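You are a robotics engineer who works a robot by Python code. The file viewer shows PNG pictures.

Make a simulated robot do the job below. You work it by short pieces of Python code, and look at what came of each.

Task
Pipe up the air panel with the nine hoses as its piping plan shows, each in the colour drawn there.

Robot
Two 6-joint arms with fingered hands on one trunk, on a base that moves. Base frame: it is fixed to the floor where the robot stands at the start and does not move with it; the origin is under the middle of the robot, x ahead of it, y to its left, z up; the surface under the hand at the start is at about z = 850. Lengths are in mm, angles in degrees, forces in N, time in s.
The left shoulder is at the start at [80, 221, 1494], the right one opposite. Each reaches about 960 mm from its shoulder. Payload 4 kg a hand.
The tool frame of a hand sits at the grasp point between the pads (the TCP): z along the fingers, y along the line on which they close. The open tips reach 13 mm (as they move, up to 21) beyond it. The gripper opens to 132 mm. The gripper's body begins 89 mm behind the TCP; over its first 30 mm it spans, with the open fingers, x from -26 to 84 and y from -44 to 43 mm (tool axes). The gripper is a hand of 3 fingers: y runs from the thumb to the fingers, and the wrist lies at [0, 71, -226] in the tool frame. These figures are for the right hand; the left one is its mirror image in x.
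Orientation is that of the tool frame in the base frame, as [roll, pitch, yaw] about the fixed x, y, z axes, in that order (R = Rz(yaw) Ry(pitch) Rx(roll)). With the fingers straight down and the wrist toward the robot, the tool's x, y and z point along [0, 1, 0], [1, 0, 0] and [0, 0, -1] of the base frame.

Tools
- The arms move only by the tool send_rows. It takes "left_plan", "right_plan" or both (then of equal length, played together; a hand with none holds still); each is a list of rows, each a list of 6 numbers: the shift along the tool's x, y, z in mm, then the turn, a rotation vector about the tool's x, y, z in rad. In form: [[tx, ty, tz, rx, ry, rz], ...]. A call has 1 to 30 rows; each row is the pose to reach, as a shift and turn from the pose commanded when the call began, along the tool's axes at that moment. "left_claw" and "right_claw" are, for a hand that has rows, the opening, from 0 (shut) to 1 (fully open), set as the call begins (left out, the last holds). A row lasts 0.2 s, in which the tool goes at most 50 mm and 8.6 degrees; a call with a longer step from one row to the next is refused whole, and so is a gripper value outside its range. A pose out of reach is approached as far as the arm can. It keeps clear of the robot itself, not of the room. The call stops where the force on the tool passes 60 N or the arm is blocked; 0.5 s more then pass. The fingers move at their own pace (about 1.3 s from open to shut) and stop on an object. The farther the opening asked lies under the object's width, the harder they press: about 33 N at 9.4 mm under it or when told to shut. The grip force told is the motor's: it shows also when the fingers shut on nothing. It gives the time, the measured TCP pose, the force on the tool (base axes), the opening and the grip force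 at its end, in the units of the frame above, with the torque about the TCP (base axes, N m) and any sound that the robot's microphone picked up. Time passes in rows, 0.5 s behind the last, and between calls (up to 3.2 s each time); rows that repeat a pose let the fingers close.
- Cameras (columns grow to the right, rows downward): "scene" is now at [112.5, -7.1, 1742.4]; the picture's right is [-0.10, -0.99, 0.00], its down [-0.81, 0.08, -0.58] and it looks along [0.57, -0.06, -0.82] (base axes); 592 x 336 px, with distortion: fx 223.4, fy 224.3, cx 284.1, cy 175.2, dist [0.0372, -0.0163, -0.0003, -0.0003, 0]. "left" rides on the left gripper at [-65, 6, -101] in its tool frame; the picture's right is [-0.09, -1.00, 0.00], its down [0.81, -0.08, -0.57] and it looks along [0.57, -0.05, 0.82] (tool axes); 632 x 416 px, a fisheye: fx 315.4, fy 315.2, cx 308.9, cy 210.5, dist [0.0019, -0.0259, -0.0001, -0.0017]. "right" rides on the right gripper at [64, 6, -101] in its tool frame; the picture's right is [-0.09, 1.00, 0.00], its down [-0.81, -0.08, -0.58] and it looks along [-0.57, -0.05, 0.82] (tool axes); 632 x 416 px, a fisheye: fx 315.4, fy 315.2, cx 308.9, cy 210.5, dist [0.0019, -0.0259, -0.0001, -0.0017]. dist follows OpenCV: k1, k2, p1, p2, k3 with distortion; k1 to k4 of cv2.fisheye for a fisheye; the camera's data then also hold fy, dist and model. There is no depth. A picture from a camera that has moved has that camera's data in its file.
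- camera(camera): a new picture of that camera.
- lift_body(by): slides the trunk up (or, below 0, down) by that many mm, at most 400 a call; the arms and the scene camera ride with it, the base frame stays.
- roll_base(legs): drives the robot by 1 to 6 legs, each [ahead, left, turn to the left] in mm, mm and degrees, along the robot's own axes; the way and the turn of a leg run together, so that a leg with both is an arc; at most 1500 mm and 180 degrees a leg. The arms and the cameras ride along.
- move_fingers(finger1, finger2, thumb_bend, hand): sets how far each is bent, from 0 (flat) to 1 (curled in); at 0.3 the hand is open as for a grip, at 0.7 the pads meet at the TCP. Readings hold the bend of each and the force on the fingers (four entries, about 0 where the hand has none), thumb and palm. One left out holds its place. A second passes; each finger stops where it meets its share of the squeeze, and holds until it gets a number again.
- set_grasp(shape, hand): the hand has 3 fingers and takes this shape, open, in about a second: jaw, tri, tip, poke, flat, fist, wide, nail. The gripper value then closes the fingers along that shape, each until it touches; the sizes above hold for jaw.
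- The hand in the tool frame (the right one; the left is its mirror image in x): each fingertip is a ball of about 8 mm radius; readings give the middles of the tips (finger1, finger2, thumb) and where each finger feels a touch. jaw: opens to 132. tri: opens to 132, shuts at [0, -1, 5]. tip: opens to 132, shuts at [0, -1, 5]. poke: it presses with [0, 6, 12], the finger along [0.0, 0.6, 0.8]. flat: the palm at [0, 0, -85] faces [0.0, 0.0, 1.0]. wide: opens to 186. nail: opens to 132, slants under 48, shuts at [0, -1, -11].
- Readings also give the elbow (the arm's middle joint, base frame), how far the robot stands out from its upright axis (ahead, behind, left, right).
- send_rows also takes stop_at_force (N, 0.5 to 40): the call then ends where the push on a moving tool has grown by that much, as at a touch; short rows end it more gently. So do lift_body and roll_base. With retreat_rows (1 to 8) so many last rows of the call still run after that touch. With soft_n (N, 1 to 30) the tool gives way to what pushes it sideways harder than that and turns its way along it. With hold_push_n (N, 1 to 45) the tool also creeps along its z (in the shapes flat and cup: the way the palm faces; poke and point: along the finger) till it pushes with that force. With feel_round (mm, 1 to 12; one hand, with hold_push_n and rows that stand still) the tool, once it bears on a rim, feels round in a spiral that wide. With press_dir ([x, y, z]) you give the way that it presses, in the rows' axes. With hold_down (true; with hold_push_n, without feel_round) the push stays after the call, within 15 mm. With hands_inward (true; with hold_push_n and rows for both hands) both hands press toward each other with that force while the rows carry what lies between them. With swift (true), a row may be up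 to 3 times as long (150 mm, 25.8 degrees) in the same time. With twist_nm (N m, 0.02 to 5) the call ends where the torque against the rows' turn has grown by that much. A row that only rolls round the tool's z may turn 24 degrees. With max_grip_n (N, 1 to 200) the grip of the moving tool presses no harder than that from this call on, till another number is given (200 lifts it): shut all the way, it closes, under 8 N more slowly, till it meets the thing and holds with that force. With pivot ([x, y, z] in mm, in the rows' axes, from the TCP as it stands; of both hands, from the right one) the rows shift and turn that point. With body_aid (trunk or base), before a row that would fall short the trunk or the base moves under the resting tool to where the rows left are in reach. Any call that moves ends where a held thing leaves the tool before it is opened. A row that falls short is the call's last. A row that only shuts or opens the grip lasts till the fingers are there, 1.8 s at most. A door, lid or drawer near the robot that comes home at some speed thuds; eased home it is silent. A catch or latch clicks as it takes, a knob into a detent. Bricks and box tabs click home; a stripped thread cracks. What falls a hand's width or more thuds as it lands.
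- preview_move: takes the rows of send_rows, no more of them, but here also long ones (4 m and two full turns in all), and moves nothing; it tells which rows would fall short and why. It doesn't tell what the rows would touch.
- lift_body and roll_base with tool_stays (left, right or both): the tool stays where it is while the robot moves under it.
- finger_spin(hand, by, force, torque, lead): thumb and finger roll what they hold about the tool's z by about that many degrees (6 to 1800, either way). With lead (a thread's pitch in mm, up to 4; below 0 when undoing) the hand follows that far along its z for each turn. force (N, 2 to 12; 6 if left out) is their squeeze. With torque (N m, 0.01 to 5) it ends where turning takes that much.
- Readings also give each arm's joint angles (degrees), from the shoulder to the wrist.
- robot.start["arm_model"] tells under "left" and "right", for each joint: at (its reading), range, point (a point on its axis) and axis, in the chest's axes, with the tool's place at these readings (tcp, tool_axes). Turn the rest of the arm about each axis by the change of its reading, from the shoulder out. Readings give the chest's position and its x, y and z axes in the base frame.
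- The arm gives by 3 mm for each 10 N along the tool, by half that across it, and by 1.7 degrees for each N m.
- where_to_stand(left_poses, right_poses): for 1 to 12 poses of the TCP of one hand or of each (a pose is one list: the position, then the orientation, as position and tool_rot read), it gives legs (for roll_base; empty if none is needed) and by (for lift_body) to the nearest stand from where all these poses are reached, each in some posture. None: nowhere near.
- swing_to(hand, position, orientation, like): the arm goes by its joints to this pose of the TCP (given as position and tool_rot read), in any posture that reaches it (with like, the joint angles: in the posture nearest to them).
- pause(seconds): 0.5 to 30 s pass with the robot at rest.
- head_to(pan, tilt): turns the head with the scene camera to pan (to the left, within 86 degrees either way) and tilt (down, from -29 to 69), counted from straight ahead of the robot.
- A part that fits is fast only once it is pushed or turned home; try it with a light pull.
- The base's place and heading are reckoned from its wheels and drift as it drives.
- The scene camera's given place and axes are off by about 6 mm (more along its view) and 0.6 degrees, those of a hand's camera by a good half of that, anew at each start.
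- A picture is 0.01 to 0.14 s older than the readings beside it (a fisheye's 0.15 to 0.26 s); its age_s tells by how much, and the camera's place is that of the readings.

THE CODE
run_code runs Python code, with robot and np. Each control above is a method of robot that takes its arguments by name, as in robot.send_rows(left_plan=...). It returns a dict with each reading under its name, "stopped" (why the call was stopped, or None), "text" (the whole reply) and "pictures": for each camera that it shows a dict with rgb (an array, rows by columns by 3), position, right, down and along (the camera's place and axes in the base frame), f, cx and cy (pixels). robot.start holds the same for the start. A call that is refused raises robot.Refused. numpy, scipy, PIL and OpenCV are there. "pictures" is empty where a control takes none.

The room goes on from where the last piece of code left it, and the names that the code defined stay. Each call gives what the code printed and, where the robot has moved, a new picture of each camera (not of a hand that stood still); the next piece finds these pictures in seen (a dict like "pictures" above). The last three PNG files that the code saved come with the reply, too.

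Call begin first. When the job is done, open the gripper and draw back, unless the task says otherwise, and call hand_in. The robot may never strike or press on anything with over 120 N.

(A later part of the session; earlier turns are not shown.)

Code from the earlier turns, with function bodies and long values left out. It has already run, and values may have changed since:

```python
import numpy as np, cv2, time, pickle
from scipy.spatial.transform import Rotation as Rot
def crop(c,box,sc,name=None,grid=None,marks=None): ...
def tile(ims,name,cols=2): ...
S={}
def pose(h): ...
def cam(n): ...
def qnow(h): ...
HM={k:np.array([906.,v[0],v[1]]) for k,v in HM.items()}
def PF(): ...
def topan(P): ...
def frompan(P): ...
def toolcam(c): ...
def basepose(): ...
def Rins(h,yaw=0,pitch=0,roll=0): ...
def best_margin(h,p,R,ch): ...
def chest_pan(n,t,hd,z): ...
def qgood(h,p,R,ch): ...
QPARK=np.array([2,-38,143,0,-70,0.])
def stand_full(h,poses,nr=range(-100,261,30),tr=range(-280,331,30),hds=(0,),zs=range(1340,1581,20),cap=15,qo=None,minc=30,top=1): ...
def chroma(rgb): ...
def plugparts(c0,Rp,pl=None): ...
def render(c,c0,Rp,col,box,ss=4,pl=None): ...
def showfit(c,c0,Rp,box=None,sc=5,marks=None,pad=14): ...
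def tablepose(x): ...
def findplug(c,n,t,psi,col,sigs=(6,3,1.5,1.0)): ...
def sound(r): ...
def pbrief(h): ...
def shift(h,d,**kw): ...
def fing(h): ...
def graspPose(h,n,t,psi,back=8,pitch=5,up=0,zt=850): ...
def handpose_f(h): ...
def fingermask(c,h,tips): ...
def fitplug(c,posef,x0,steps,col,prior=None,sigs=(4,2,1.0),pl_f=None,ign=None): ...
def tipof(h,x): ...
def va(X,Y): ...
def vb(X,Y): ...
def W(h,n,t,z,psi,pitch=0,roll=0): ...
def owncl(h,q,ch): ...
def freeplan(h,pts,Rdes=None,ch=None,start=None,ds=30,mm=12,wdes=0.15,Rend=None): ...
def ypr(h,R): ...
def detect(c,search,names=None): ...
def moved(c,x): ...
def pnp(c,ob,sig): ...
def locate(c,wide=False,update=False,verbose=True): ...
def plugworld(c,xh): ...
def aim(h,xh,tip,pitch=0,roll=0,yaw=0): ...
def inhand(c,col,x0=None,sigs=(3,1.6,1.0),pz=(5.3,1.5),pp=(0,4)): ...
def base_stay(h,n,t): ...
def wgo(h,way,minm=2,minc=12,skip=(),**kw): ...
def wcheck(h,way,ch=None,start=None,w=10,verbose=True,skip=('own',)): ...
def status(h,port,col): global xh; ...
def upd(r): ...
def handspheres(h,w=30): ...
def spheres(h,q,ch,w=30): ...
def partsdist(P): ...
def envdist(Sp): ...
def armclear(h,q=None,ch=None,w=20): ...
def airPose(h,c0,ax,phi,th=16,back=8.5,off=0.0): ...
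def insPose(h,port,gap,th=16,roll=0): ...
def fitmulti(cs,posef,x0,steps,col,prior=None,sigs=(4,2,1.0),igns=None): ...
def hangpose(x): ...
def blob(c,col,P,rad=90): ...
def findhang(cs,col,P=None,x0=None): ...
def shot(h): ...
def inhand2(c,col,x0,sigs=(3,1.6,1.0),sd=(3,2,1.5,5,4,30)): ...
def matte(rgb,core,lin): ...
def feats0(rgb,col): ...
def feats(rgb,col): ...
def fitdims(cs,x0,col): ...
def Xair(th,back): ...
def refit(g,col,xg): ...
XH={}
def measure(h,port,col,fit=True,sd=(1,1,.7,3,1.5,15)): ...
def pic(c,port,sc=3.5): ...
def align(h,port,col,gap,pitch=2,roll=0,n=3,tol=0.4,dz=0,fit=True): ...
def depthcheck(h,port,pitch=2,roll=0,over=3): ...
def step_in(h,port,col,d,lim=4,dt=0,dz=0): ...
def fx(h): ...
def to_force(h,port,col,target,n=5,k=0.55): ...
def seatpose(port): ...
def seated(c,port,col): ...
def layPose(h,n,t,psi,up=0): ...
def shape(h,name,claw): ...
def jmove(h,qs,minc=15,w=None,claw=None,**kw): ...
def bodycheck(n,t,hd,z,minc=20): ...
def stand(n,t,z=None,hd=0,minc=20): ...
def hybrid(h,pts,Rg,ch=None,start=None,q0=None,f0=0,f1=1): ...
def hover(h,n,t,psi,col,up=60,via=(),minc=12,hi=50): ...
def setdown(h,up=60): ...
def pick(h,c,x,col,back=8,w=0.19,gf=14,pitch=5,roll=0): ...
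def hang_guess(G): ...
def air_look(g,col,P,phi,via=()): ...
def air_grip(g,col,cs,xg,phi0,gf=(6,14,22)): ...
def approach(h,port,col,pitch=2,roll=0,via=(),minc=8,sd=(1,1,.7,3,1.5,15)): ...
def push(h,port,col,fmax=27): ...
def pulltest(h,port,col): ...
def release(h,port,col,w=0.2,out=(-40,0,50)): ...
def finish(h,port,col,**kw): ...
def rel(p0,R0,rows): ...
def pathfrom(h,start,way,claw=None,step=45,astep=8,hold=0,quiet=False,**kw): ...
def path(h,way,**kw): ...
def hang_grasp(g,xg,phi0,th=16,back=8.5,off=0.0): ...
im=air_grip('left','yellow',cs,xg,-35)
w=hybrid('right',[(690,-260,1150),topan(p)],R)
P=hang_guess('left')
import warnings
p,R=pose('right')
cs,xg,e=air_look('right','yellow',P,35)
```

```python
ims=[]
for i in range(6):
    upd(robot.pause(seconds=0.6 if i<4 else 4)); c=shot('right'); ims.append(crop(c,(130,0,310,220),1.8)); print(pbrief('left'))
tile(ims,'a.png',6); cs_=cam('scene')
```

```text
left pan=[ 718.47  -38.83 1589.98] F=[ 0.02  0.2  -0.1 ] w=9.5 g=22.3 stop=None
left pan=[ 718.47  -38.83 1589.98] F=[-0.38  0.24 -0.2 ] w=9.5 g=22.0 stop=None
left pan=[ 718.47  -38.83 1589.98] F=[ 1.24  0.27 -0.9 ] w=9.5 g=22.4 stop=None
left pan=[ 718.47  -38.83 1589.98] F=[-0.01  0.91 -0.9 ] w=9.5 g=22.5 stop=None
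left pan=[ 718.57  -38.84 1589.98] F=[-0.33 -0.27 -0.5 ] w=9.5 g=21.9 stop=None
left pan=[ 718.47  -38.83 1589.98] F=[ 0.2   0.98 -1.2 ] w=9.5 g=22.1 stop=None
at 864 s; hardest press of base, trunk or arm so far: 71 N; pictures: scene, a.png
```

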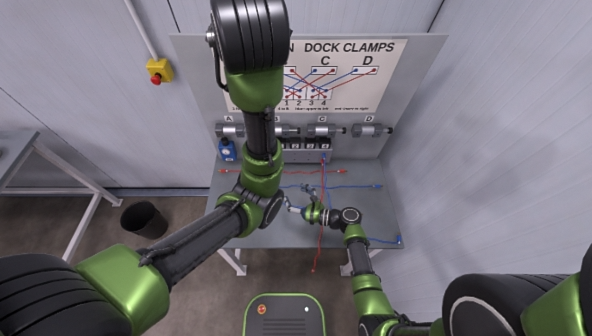

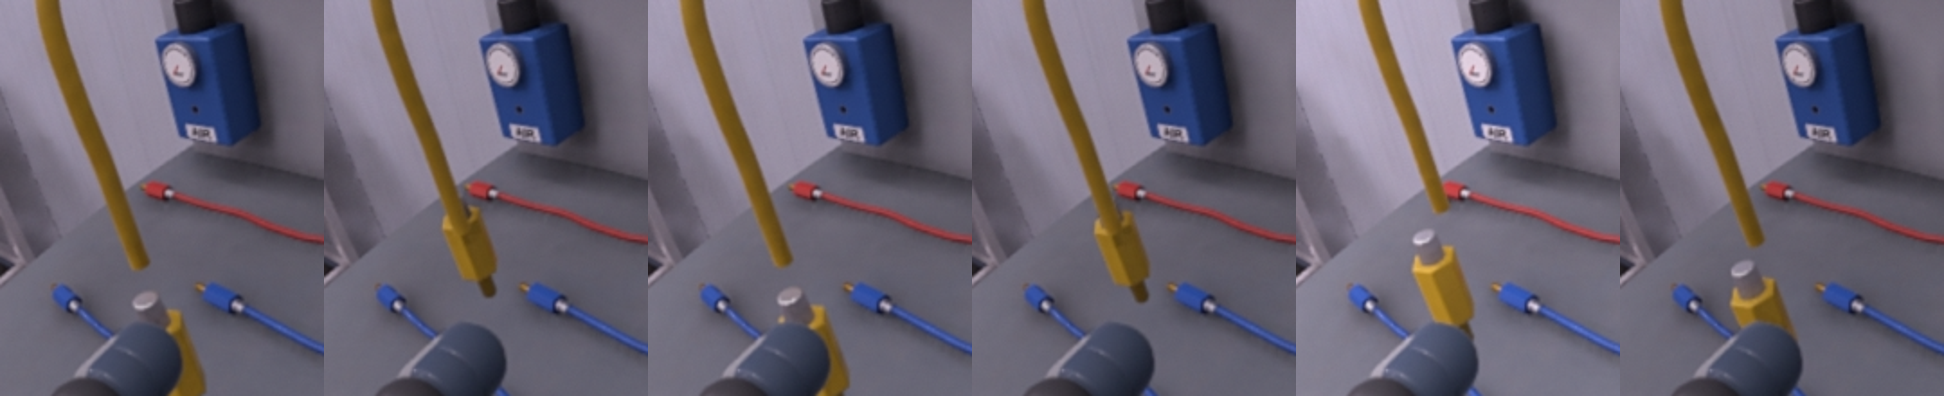

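```python
def smooth(h,target,T,R=None,**kw):
    """minimum-jerk straight move, gentle on a hanging hose"""
    p0,R0=pose(h); p1=frompan(target); R=R0 if R is None else R; n=int(T/0.2); rv=Rot.from_matrix(R0.T@R).as_rotvec()
    u=np.arange(1,n+1)/n; s_=10*u**3-15*u**4+6*u**5
    return wgo(h,[(p0+(p1-p0)*k,R0@Rot.from_rotvec(rv*k).as_matrix()) for k in s_],**kw)
p,R=pose('right'); pathfrom('right',(p,R),[(p-80*R[:,2]+PF()@[0,-50,10],R)],step=20,quiet=True)
PA=topan(pose('left')[0]); print(PA)
smooth('left',PA+[-45,0,-100],3); smooth('left',PA+[-45,0,-135],2); upd(robot.pause(seconds=2))
smooth('left',PA+[-45,0,0],5.5)
P=hang_guess('left'); cs,xg,e=air_look('right','yellow',P,35)
```

```text
[ 721.13  -38.4  1589.78]
left pan=[ 674.62  -38.95 1489.48] F=[ 0.82  0.12 -0.7 ] w=9.5 g=21.8 stop=None
left pan=[ 675.93  -36.98 1454.78] F=[ 0.2  -0.02  0.1 ] w=9.5 g=21.8 stop=None
left pan=[ 676.19  -40.22 1590.08] F=[ 0.49 -0.15 -0.4 ] w=9.5 g=22.0 stop=None
locate ['IN', 'AIR', '1U', '2U', '3U', '1L', '2L', '3L'] x [ 0.04  0.1  -0.45 -0.05  0.08 -0.13] err 0.14
locate ['IN', 'AIR', '1U', '2U', '3U', '1L', '2L', '3L'] x [ 0.52 -0.88  0.05  0.12  0.01  0.21] err 0.21
hang [ 620.66  -33.61 1010.92    2.31   -2.58  -13.82] 0.297
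at 885 s; hardest press of base, trunk or arm so far: 71 N; pictures: scene, right, left, a.png
```

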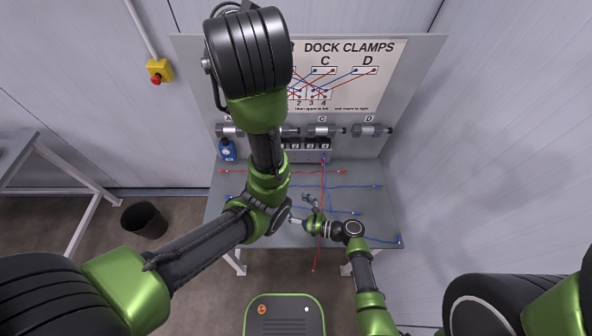

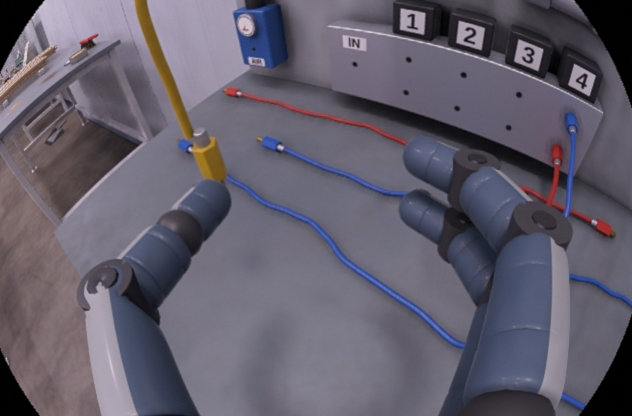

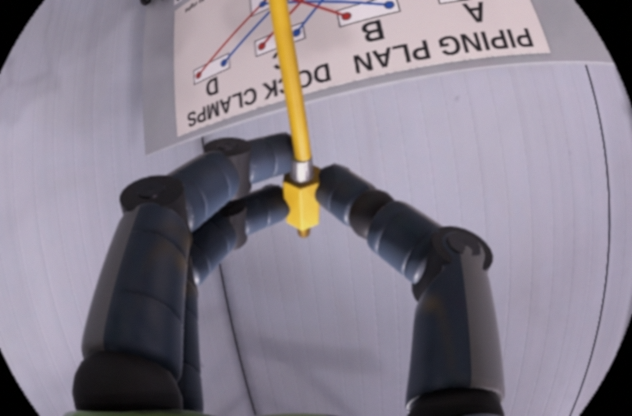

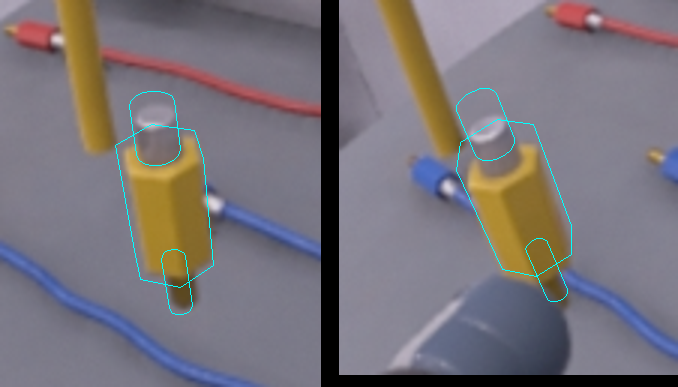

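```python
import time
print(pbrief('left'),pbrief('right'),basepose(),S['chest position'])
c1=shot('right'); upd(robot.pause(seconds=0.5)); c2=shot('right'); upd(robot.pause(seconds=0.5)); c3=shot('right')
tile([c1['rgb'],c2['rgb'],c3['rgb'],cam('scene')['rgb']],'a.png')
```

```text
left pan=[ 676.21  -40.33 1590.08] F=[ 0.85 -0.49 -0.9 ] w=9.5 g=21.6 stop=None right pan=[ 609.32 -107.98 1024.88] F=[ 0.07 -0.31 -0.4 ] w=65.6 g=0.1 stop=None [129.49 -64.75  -0.42] [139.5, -44.0, 1585.4]
at 890 s; hardest press of base, trunk or arm so far: 71 N; pictures: scene, a.png
```

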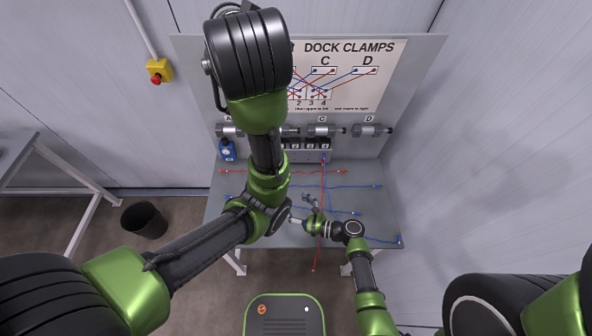

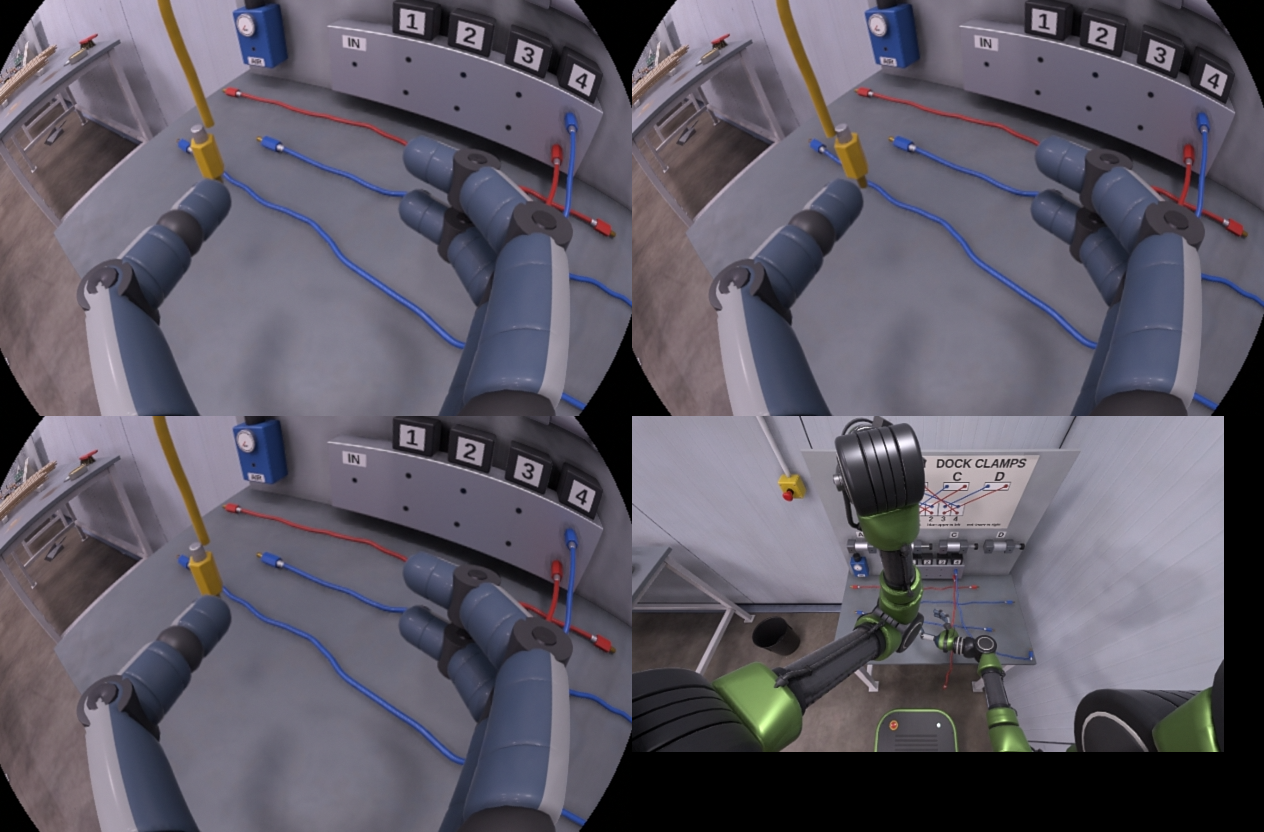

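```python
def track(g,col,P,n=8):
    out=[]
    for i in range(n):
        c=shot(g); F=feats(c['rgb'],col); b=blob(c,col,P); out.append(b)
        if i<n-1: upd(robot.pause(seconds=0.5))
    return np.array(out),c
t0=time.time()
P=np.array([630,-30,1000.])
o,c=track('right','yellow',P); print(o.T,time.time()-t0)
upd(robot.pause(seconds=30)); print(time.time()-t0)
o,c=track('right','yellow',P); print(o.T,time.time()-t0)
```

```text
[[217. 211. 215. 212. 215. 214. 215. 215.]
 [153. 157. 158. 159. 158. 159. 158. 160.]] 23.202401399612427
65.91098427772522
[[212. 212. 212. 212. 212. 212. 212. 212.]
 [157. 157. 157. 157. 157. 157. 157. 157.]] 82.75935292243958
at 932 s; hardest press of base, trunk or arm so far: 71 N; pictures: scene
```

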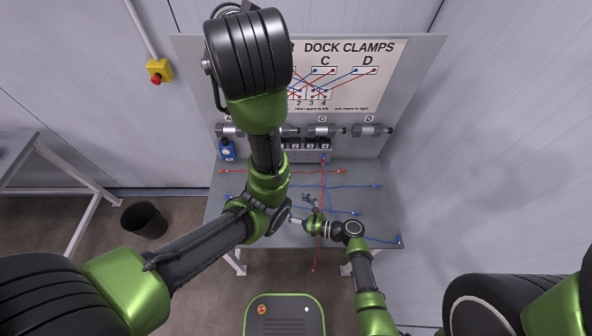

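```python
cs,xg,e=air_look('right','yellow',np.array([630,-30,1000.]),35)
```

```text
locate ['IN', '1U', '2U', '3U', '1L', '2L', '3L'] x [ 0.38 -1.66  0.11 -0.03 -0.01  0.25] err 0.13
locate ['IN', 'AIR', '1U', '2U', '3U', '1L', '2L', '3L'] x [ 1.01  1.06 -0.4   0.01  0.07 -0.03] err 0.15
hang [630.06 -15.82 994.83  -0.8    0.86  45.45] 0.058
at 934 s; hardest press of base, trunk or arm so far: 71 N; pictures: scene, right, a.png
```

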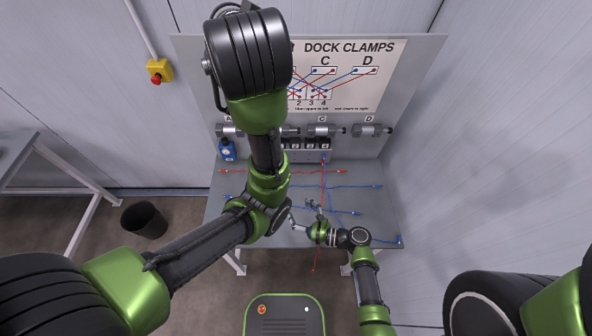

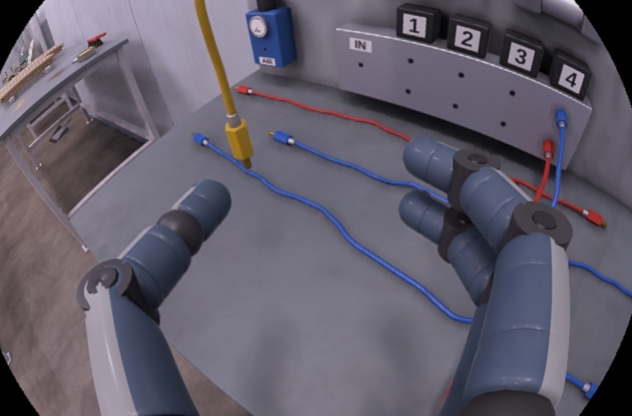

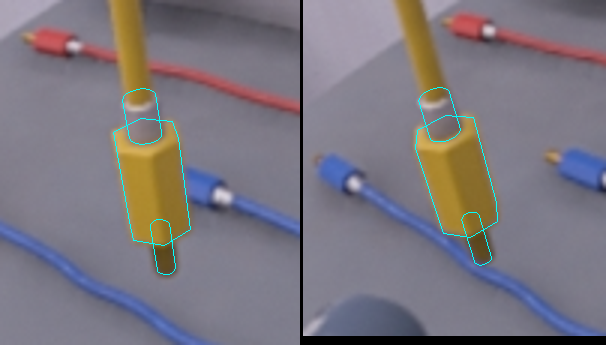

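```python
im=air_grip('right','yellow',cs,xg,35); im.save('a.png')
```

```text
phi 45 [-12.  -5.  76.  83. -71.  -5.] 44
margin (37.7, array([ 584.,  -97., 1030.]), array([  0., -18.,  93.,  81., -77.,  -3.])) clear (151, 'table', 30, array([ 627.,  -19., 1002.])) jump 4
  [630.2  -15.63 995.76  -0.22   0.07  48.26] 0.073
  [629.46 -16.35 995.71   0.26  -0.24  46.68] 0.075 off [ 0.53 -0.36 -0.87]
  [629.47 -16.33 995.68   0.27  -0.14  46.65] 0.072 off [-0.29 -0.8  -0.42]
  grip 6 [  6.35  -0.08  -6.03  -4.13 -13.63  26.84] 0.071
  grip 14 [  6.5   -0.01  -5.81  -4.2  -14.37  25.23] 0.066
  grip 22 [  6.67   0.25  -5.73  -4.43 -14.7   24.11] 0.079
right pan=[ 626.99  -21.86 1002.68] F=[ 0.38 -0.24 -0.4 ] w=10.1 g=21.8 stop=None tips=[[11.9, 10.4, 5.7], [-11.7, 12.7, 5.1], [0.4, -12.0, 3.0]] ff=[8.8, 10.7, 0.0, 0.1, 20.6, 0.1] touch=[[9.6, 6.5, 2.6], [-11.7, 6.6, 4.6], [0.2, -6.2, 2.9]]
at 945 s; hardest press of base, trunk or arm so far: 71 N; pictures: scene, right, a.png
```

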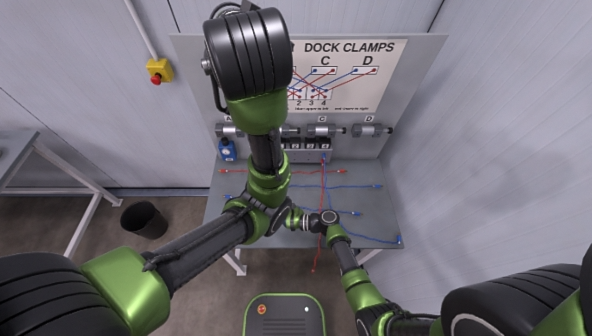

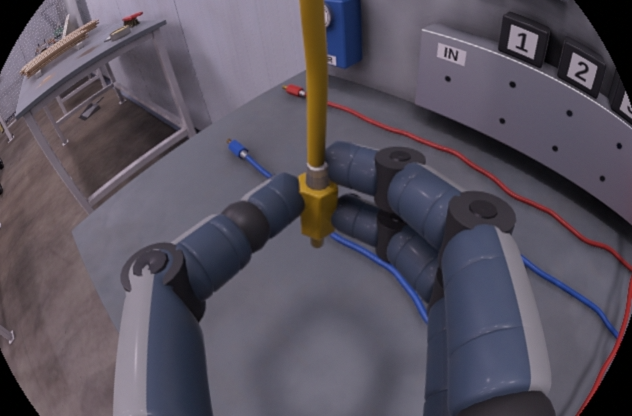

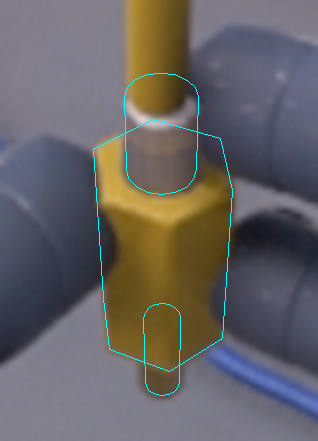

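```python
def portposes(h,port,pitch=2,roll=0): return [aim(h,XH[h],HM[port]+d,pitch,roll) for d in ([16,0,0],[-30,0,0],[-60,0,30],[-120,0,90])]
print(XH)
print(stand_full('left',portposes('left','AIR'),nr=range(150,226,15),tr=range(-100,201,20),zs=range(1440,1581,15),qo=QPARK,top=5,cap=20))
print(stand_full('right',portposes('right','IN'),nr=range(150,226,15),tr=range(-100,301,20),zs=range(1440,1581,15),qo=QPARK,top=5,cap=20))
RL=aim('left',XH['left'],HM['AIR'],2,0)[1]; RR=aim('right',XH['right'],HM['IN'],2,0)[1]
print(ypr('left',pose('left')[1]),ypr('left',RL),ypr('right',pose('right')[1]),ypr('right',RR), qnow('left'),qnow('right'))
w1=hybrid('left',[(676,40,1500),(660,190,1330),(650,200,1180)],RL); wcheck('left',w1)
w2=hybrid('right',[(630,-60,1030),(630,-140,1080)],RR); wcheck('right',w2)
```

```text
{'right': array([  6.67,   0.25,  -5.73,  -4.43, -14.7 ,  24.11]), 'left': array([  7.14,  -0.68,  -6.82,   4.13, -12.51,  35.57])}
[(150.0, -60.0, 0.0, 1530.0, 23.0), (150.0, -80.0, 0.0, 1530.0, 23.1), (150.0, -60.0, 0.0, 1515.0, 22.6), (150.0, -80.0, 0.0, 1515.0, 24.1), (150.0, -60.0, 0.0, 1500.0, 20.8)]
[(150.0, 280.0, 0.0, 1500.0, 20.7), (150.0, 300.0, 0.0, 1515.0, 23.9), (150.0, 300.0, 0.0, 1500.0, 22.1), (150.0, 300.0, 0.0, 1485.0, 20.4), (150.0, 280.0, 0.0, 1485.0, 18.9)]
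[-48.  57.  22.] [-4. 14.  1.] [-137.  -75.   -0.] [ 5. 17. -1.] [ -36.2   44.8  138.7  -54.5 -106.8 -123.2] [-11.8  -5.9  76.8  84.9 -69.8  -6.9]
margin (1.9, array([ 671.,   86., 1448.]), array([ -21.,   24.,  145.,  -51., -107., -117.])) clear (193, 'arm', 43, array([ 676.,   18., 1524.])) jump 2
margin (4.4, array([ 630., -140., 1080.]), array([ -32.,    6.,  104.,  -47., -111.,  -73.])) clear (27, 'arm', 33, array([ 630., -140., 1080.])) jump 3
at 945 s; hardest press of base, trunk or arm so far: 71 N; pictures: none, as the robot has not moved
```

```python
w1=hybrid('left',[(700,40,1500),(710,190,1330),(700,220,1130)],RL); wcheck('left',w1)
wgo('left',w1,step=30,astep=6)
for P in [(680,-120,1020),(680,-160,1020),(700,-140,1000),(660,-140,1000)]:
    try:
        w2=hybrid('right',[(640,-60,1020),P],RR); wcheck('right',w2)
    except AssertionError as e: print(e)
```

```text
margin (7.0, array([ 690.,    7., 1536.]), array([ -30.,   37.,  140.,  -53., -105., -120.])) clear (186, 'parts', 7, array([ 700.,  220., 1130.])) jump 2
left pan=[ 701.84  221.85 1131.88] F=[0.01 0.1  0.  ] w=9.5 g=22.2 stop=None
margin (13.6, array([ 680., -120., 1020.]), array([ -31.,   13.,   85.,  -45., -101.,  -65.])) clear (119, 'arm', 28, array([ 680., -120., 1020.])) jump 3
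margin (16.0, array([ 680., -160., 1020.]), array([-26.,   9.,  89., -45., -99., -69.])) clear (151, 'table', 22, array([ 627.,  -23., 1005.])) jump 3
margin (18.7, array([ 700., -140., 1000.]), array([-27.,  14.,  80., -44., -96., -65.])) clear (147, 'arm', 28, array([ 700., -140., 1000.])) jump 3
margin (15.7, array([ 660., -140., 1000.]), array([-30.,   8.,  88., -45., -99., -64.])) clear (146, 'arm', 28, array([ 660., -140., 1000.])) jump 3
at 949 s; hardest press of base, trunk or arm so far: 71 N; pictures: scene, left
```

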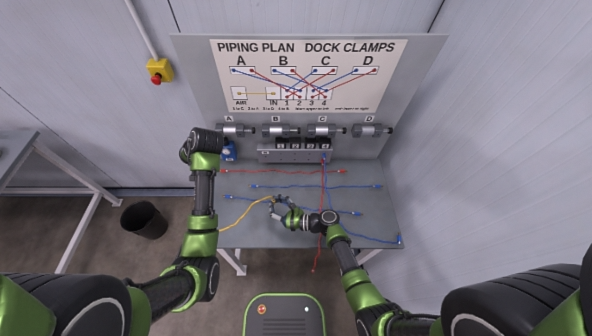

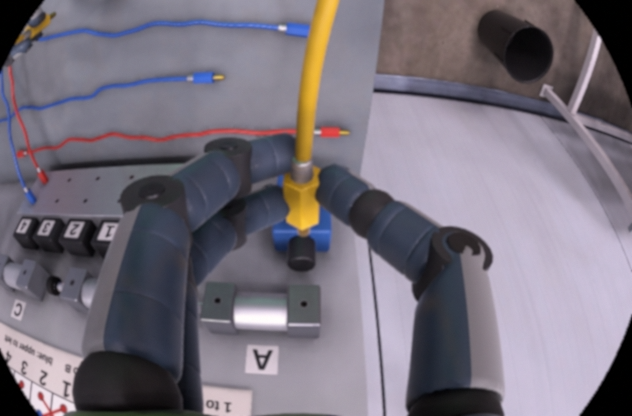

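```python
w2=hybrid('right',[(640,-60,1020),(690,-120,1040)],RR); wgo('right',w2,step=30,astep=6)
def margins(h,poses,n,t,z,hd=0):
    ch=chest_pan(n,t,hd,z); out=[]
    for p,R in poses:
        q,m=qgood(h,p-PF()@[4,0,-2.5],R,ch); out.append((round(m),armclear(h,q,ch)[0] if q is not None else None))
    return out
for n in(150,180,210):
  for t in(-60,40,120):
    for z in(1490,1530): print(n,t,z,margins('left',portposes('left','AIR'),n,t,z),margins('right',portposes('right','IN'),n,t,z))
```

```text
right pan=[ 689.72 -120.41 1041.18] F=[-0.71 -0.03 -0.9 ] w=10.2 g=22.1 stop=None
150 -60 1490 [(38, 15.0), (35, 60.7), (29, 90.4), (19, 152.6)] [(-59, None), (-59, None), (21, 94.4), (4, 155.5)]
150 -60 1530 [(26, 15.0), (41, 60.7), (34, 90.4), (24, 152.6)] [(-59, None), (-59, None), (-59, None), (9, 155.5)]
150 40 1490 [(33, 15.0), (30, 60.7), (23, 90.4), (12, 152.5)] [(-59, None), (27, 65.1), (18, 94.5), (5, 155.6)]
150 40 1530 [(19, 15.0), (35, 60.7), (28, 90.4), (17, 152.5)] [(-59, None), (12, 65.0), (24, 94.4), (10, 155.6)]
150 120 1490 [(22, 15.0), (26, 60.7), (19, 90.3), (7, 152.5)] [(24, 19.6), (27, 65.1), (20, 94.5), (9, 155.7)]
150 120 1530 [(-59, None), (32, 60.7), (24, 90.3), (12, 152.5)] [(-59, None), (33, 65.1), (25, 94.5), (13, 155.7)]
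180 -60 1490 [(37, 15.0), (33, 60.7), (28, 90.4), (18, 152.6)] [(-59, None), (-59, None), (15, 94.4), (1, 155.5)]
180 -60 1530 [(40, 15.0), (38, 60.7), (33, 90.4), (23, 152.6)] [(-59, None), (-59, None), (22, 94.3), (5, 155.4)]
180 40 1490 [(31, 15.0), (27, 60.7), (21, 90.4), (10, 152.5)] [(21, 19.6), (22, 65.0), (15, 94.4), (3, 155.6)]
180 40 1530 [(36, 15.0), (32, 60.7), (26, 90.4), (15, 152.5)] [(-59, None), (28, 65.0), (20, 94.4), (7, 155.5)]
180 120 1490 [(29, 15.0), (23, 60.7), (17, 90.3), (5, 152.5)] [(29, 19.6), (24, 65.1), (18, 94.5), (6, 155.6)]
180 120 1530 [(25, 15.0), (28, 60.7), (21, 90.3), (10, 152.5)] [(27, 19.6), (29, 65.1), (22, 94.5), (11, 155.6)]
210 -60 1490 [(34, 15.0), (31, 60.7), (26, 90.4), (17, 152.6)] [(-59, None), (20, 65.0), (11, 94.3), (-2, 155.4)]
210 -60 1530 [(40, 15.0), (36, 60.7), (31, 90.4), (22, 152.6)] [(-59, None), (3, 64.9), (17, 94.3), (2, 155.4)]
210 40 1490 [(28, 15.0), (24, 60.7), (19, 90.4), (9, 152.5)] [(24, 19.6), (19, 65.0), (12, 94.4), (0, 155.6)]
210 40 1530 [(33, 15.0), (29, 60.7), (24, 90.4), (13, 152.5)] [(23, 19.5), (24, 65.0), (17, 94.4), (4, 155.5)]
210 120 1490 [(25, 15.0), (20, 60.7), (14, 90.3), (3, 152.5)] [(26, 19.6), (21, 65.1), (15, 94.5), (4, 155.6)]
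210 120 1530 [(30, 15.0), (25, 60.6), (19, 90.3), (8, 152.4)] [(31, 19.6), (26, 65.1), (20, 94.5), (9, 155.6)]
at 960 s; hardest press of base, trunk or arm so far: 71 N; pictures: scene, right
```

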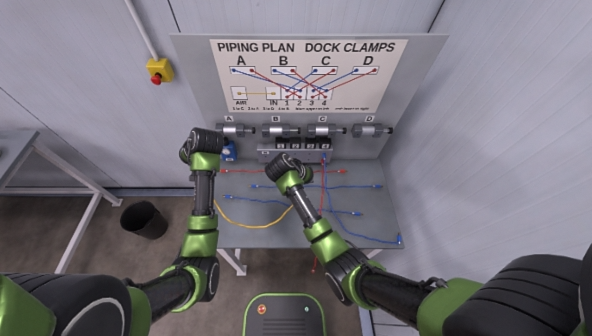

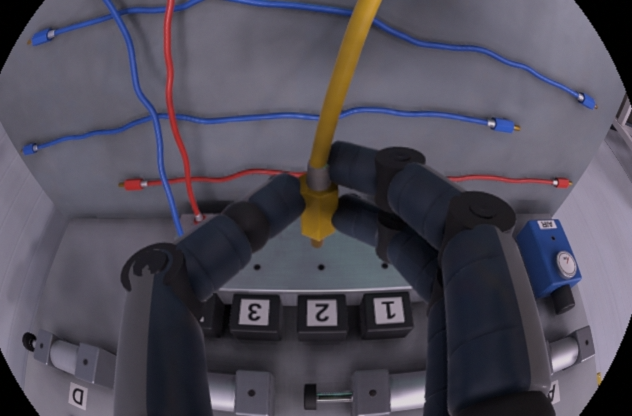

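```python
stand(170,-60,1520)
h='left'
c=shot(h); XH[h],e=inhand2(c,'yellow',XH[h]); print(XH[h],e)
ims=approach(h,'AIR','yellow',via=[aim(h,XH[h],HM['AIR']+[-100,0,70],2,0)]); tile(ims,'a.png')
```

```text
base None [172.9  -57.95   0.22]
[  7.72  -1.23  -5.93   5.37 -20.28  35.  ] 0.08603378477396181
depth: q [ -2.  28.  58. -45. -68. -74.] margin 46 room (31.3, 'parts', 21)
locate ['IN', 'AIR', '1L'] x [ 0.56  1.48  0.03  0.02  0.01 -0.28] err 0.16
  align AIR: err=[-10.76  -2.25  -1.2 ] yaw/pitch=[0.75 1.42] xh=[  7.72  -1.26  -5.75   6.33 -20.74  31.65] e=0.11 holes=['IN', 'AIR', '1L']
  align AIR: err=[ 0.35 -0.44 -0.41] yaw/pitch=[-0.81  1.76] xh=[  7.64  -1.24  -5.51   5.58 -20.97  30.36] e=0.10 holes=['IN', 'AIR', '1L']
  align AIR: err=[-10.97  -0.51  -0.37] yaw/pitch=[-0.91  1.46] xh=[  7.41  -1.28  -5.22   5.48 -21.27  29.85] e=0.10 holes=['IN', 'AIR', '1L']
  align AIR: err=[-0.74  0.98  1.11] yaw/pitch=[-0.25  2.37] xh=[  7.37  -1.3   -5.05   5.27 -21.08  29.7 ] e=0.11 holes=['IN']
  align AIR: err=[-0.43 -0.34 -0.45] yaw/pitch=[0.1  1.92] xh=[  7.26  -1.32  -4.89   5.63 -21.03  30.09] e=0.10 holes=['IN']
at 970 s; hardest press of base, trunk or arm so far: 71 N; pictures: scene, right, left, a.png
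```

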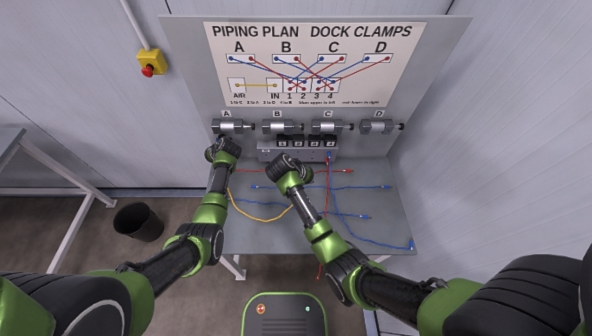

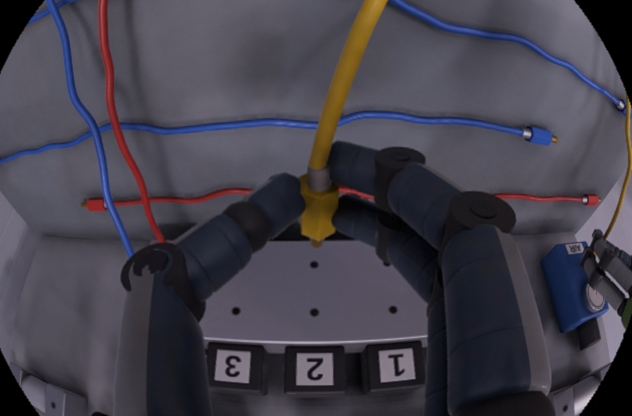

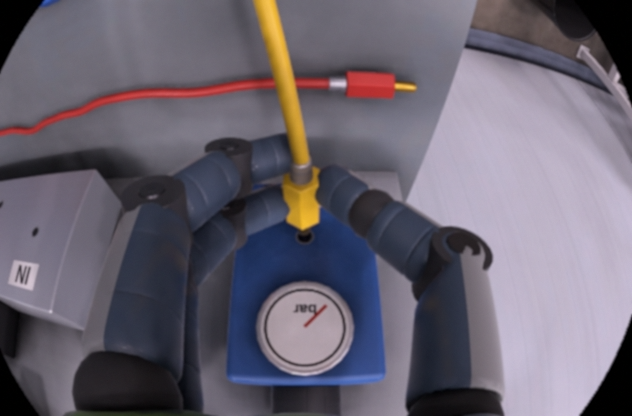

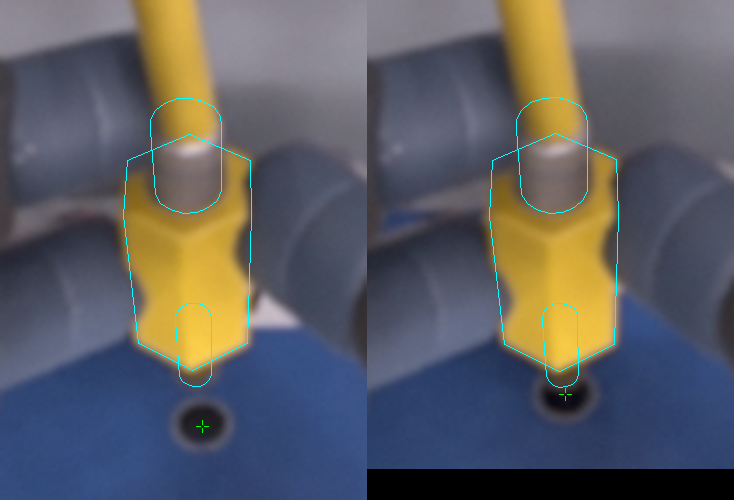

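```python
c=shot('left'); c=locate(c) or c
ims=[crop(c,[270,150,340,255],7)]
for x0 in([7.3,-1.3,-6.8,5.5,-21,30],[7.3,-1.3,-6.8,5.5,-27,30],[7.3,-1.3,-8,5.5,-30,30]):
    x,e=inhand2(c,'yellow',x0,sd=(3,2,1,5,10,30)); print(x,e,tipof('left',x)[0]); ims.append(showfit(toolcam(c),*handpose_f('left')(x),box=[270,150,340,255],sc=7))
tile(ims,'a.png',4); print(fing('left'),S['left_grip_width'])
```

```text
locate ['IN'] x [ 0.3   0.22  0.06 -0.01 -0.    0.04] err 0.02
[  8.2   -1.24  -6.24   5.82 -20.32  31.06] 0.11253758082001875 [32.57 -1.25 15.31]
[  8.1   -1.26  -6.11   5.82 -20.46  30.67] 0.11179311833673052 [32.45 -1.22 15.24]
[  8.84  -1.19  -7.2    5.88 -19.96  30.34] 0.11850853710907666 [33.26 -1.33 16.12]
tips=[[-12.2, 11.4, 5.0], [11.4, 12.9, 5.2], [0.6, -11.5, 2.3]] ff=[8.9, 11.1, 0.1, 0.0, 20.1, 0.0] touch=[[-9.5, 7.5, 1.5], [11.1, 8.5, 4.7], [1.0, -5.4, 3.3]] 9.5
at 970 s; hardest press of base, trunk or arm so far: 71 N; pictures: a.png
```

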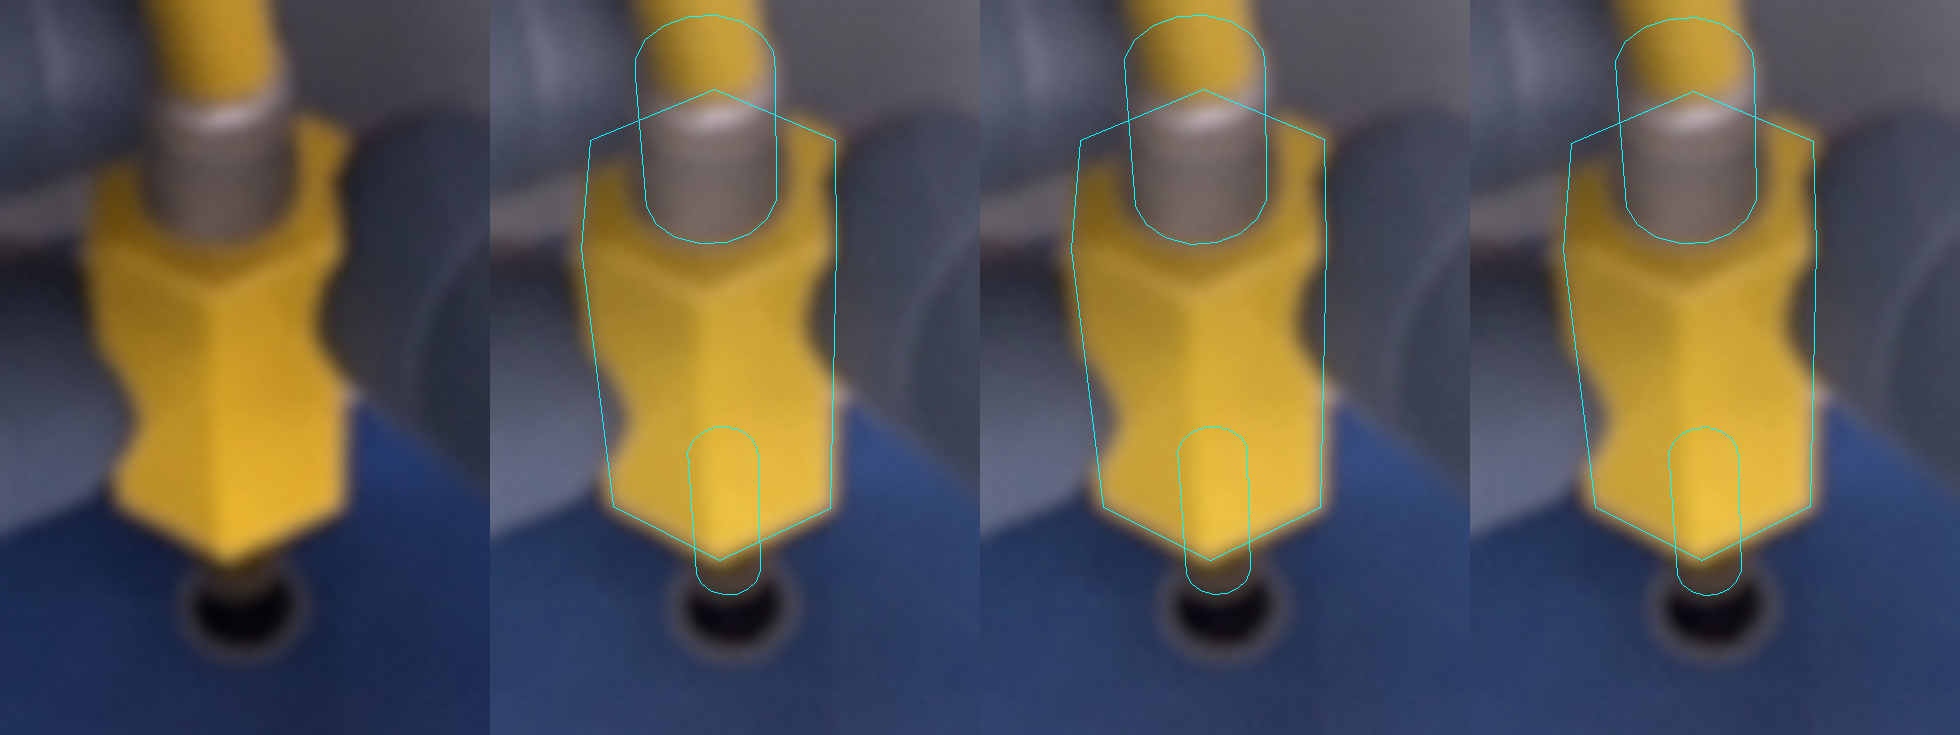

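```python
XH['left']=np.array([8.1,-1.25,-6.1,5.8,-20.4,31.])
c=align('left','AIR','yellow',4,2,0,n=3,tol=0.5,fit=False)
ok=finish('left','AIR','yellow'); print(ok)
```

```text
align AIR: err=[-0.19 -0.27 -0.94] yaw/pitch=[0.26 2.55] xh=[  8.1   -1.25  -6.1    5.8  -20.4   31.  ] e=0.00 holes=['IN']
  align AIR: err=[ 0.03 -0.3  -0.63] yaw/pitch=[0.24 2.07] xh=[  8.1   -1.25  -6.1    5.8  -20.4   31.  ] e=0.00 holes=['IN']
  align AIR: err=[0.24 0.51 0.66] yaw/pitch=[0.14 1.95] xh=[  8.1   -1.25  -6.1    5.8  -20.4   31.  ] e=0.00 holes=['IN']
  align AIR: err=[-1.09  0.87 -1.26] yaw/pitch=[-0.24  1.98] xh=[  8.1   -1.25  -6.1    5.8  -20.4   31.  ] e=0.00 holes=['IN']
  tip=[-2.19 -0.55  0.67] F=[-0.5   0.05  0.  ] g=22.1 ff=[8.8, 11.0, 0.1, 0.0, 19.9, 0.0] 
  tip=[-1.51  1.05  0.63] F=[-0.92 -0.1  -0.2 ] g=22.1 ff=[8.9, 11.0, 0.0, 0.0, 20.0, 0.0] 
  tip=[ 0.79  0.3  -0.26] F=[-0.97  0.31  0.6 ] g=21.8 ff=[9.0, 11.0, 0.0, 0.0, 20.0, 0.1] 
  tip=[2.71 0.62 0.35] F=[-1.6  -0.83 -0.5 ] g=21.7 ff=[8.9, 11.0, 0.1, 0.1, 20.3, 0.1] 
  tip=[ 5.33  0.05 -0.25] F=[-5.98 -0.46  0.6 ] g=22.1 ff=[9.9, 11.5, 0.1, 0.1, 20.9, 0.1] 
  tip=[ 8.33  0.48 -0.12] F=[-7.19  1.38  1.1 ] g=22.1 ff=[10.0, 11.2, 0.0, 0.0, 21.5, 0.0] 
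  tip=[10.27  0.32 -0.39] F=[-14.26   0.23   0.5 ] g=21.9 ff=[11.2, 11.8, 0.0, 0.1, 22.1, 0.0] 
  >> heard: snap
  tip=[14.84  0.5   0.33] F=[-12.2    0.61   1.5 ] g=22.7 ff=[10.9, 12.1, 0.1, 0.0, 22.2, 0.0] 
  tip=[14.15  0.24  0.7 ] F=[ 0.91  1.91 -0.3 ] g=21.4 ff=[8.6, 11.5, 0.1, 0.0, 21.9, 0.1] 
  tip=[13.95  0.2   0.72] F=[ 3.36  1.35 -0.4 ] g=22.1 ff=[8.2, 11.2, 0.0, 0.1, 21.9, 0.0] 
  tip=[13.97 -0.01  0.81] F=[5.62 2.71 1.5 ] g=21.4 ff=[7.7, 10.6, 0.0, 0.0, 22.6, 0.1] 
pull 5.6 depth 14.0 held
  tip=[13.91  0.35  0.59] F=[2.49 2.55 1.6 ] g=22.5 ff=[8.2, 10.9, 0.0, 0.0, 22.2, 0.0] 
seat AIR (array([ -0.16, -18.77]), 0.22383589046256588)
True
at 995 s; hardest press of base, trunk or arm so far: 71 N; pictures: scene, left, a.png
```

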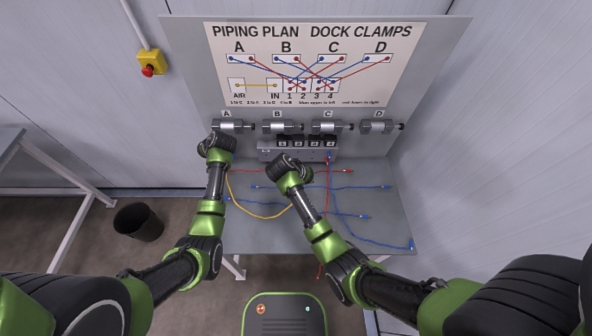

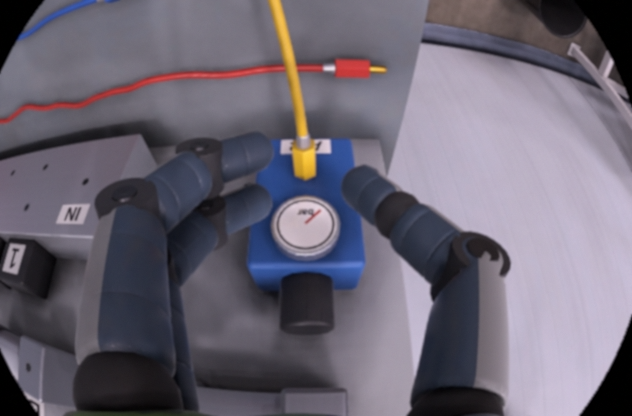

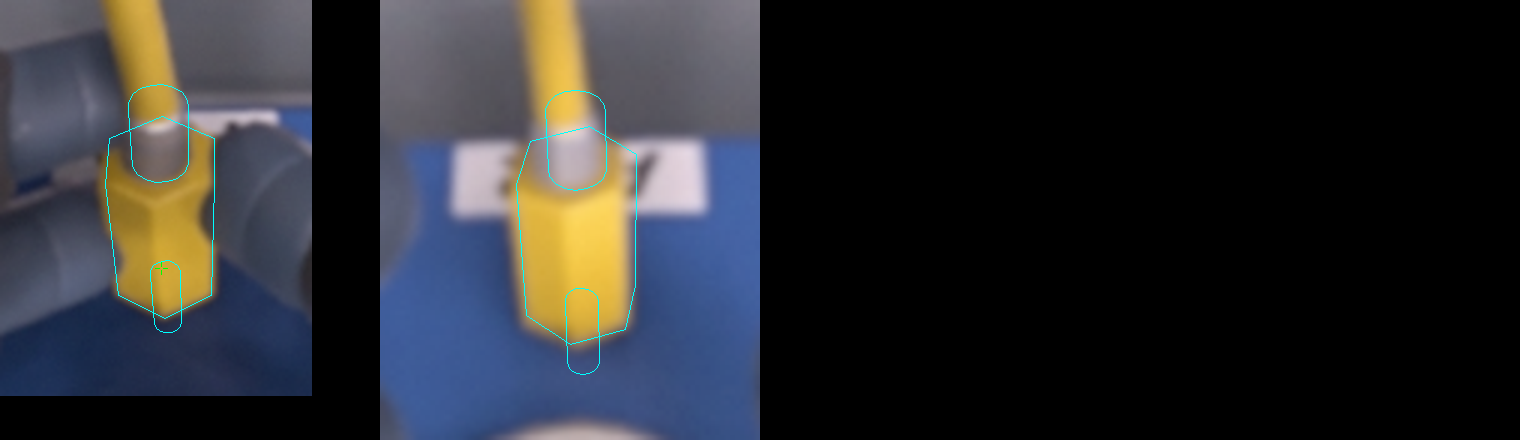

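```python
p,R=pose('left'); wgo('left',[(frompan([760,260,1060]),R),(frompan([700,290,1090]),R)],step=30)
stand(185,120,1520)
h='right'
c=shot(h); XH[h],e=inhand2(c,'yellow',XH[h]); print(XH[h],e,fing(h))
ims=approach(h,'IN','yellow',via=[aim(h,XH[h],HM['IN']+[-100,0,50],2,0)],sd=(1,1,.3,3,1.5,15)); tile(ims,'a.png')
```

```text
left pan=[ 699.    291.43 1092.28] F=[ 0.49 -0.15 -0.2 ] w=27.6 g=0.0 stop=None
base None [181.21 114.26  -0.26]
[  7.12   0.65  -5.17  -6.23 -17.19  29.78] 0.15395316679261303 tips=[[11.9, 10.4, 5.7], [-11.7, 12.7, 5.1], [-0.1, -10.6, 2.9]] ff=[10.1, 11.7, 0.0, 0.0, 21.6, 0.1] touch=[[9.2, 5.7, 2.8], [-11.1, 6.8, 4.6], [0.4, -5.4, 3.2]]
depth: q [-21.  35.  46. -46. -79. -60.] margin 34 room (25.2, 'parts', 22)
locate ['IN', '2U', '3U', '2L', '3L'] x [ 0.28  2.01  0.52 -0.09 -0.01  0.3 ] err 0.1
  align IN: err=[-15.48   1.     0.16] yaw/pitch=[1.21 1.62] xh=[  6.86   0.53  -5.01  -5.31 -17.54  25.38] e=0.11 holes=['IN', '2U', '3U', '2L', '3L']
  align IN: err=[-1.04 -0.23  0.13] yaw/pitch=[0.26 1.92] xh=[  6.74   0.55  -4.78  -5.22 -17.65  25.37] e=0.09 holes=['IN', '2U', '3U', '1L', '2L', '3L']
  align IN: err=[-12.24  -0.27   0.26] yaw/pitch=[0.25 1.9 ] xh=[  6.58   0.54  -4.57  -5.23 -17.67  25.4 ] e=0.09 holes=['IN', '2U', '3U', '1L', '2L', '3L']
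  align IN: err=[1.43 0.12 0.58] yaw/pitch=[-0.05  2.09] xh=[  6.53   0.54  -4.37  -5.12 -17.41  25.19] e=0.10 holes=['2U', '1L', '2L', '3L']
  align IN: err=[-0.47  0.54 -0.38] yaw/pitch=[-0.3  2.1] xh=[  6.41   0.59  -4.23  -5.34 -17.38  25.27] e=0.09 holes=['2U', '1L', '2L', '3L']
  align IN: err=[-0.36 -0.41  0.3 ] yaw/pitch=[-0.3   2.11] xh=[  6.44   0.69  -4.2   -5.82 -17.39  26.58] e=0.09 holes=['2U', '1L', '2L', '3L']
at 1005 s; hardest press of base, trunk or arm so far: 71 N; pictures: scene, right, left, a.png
```

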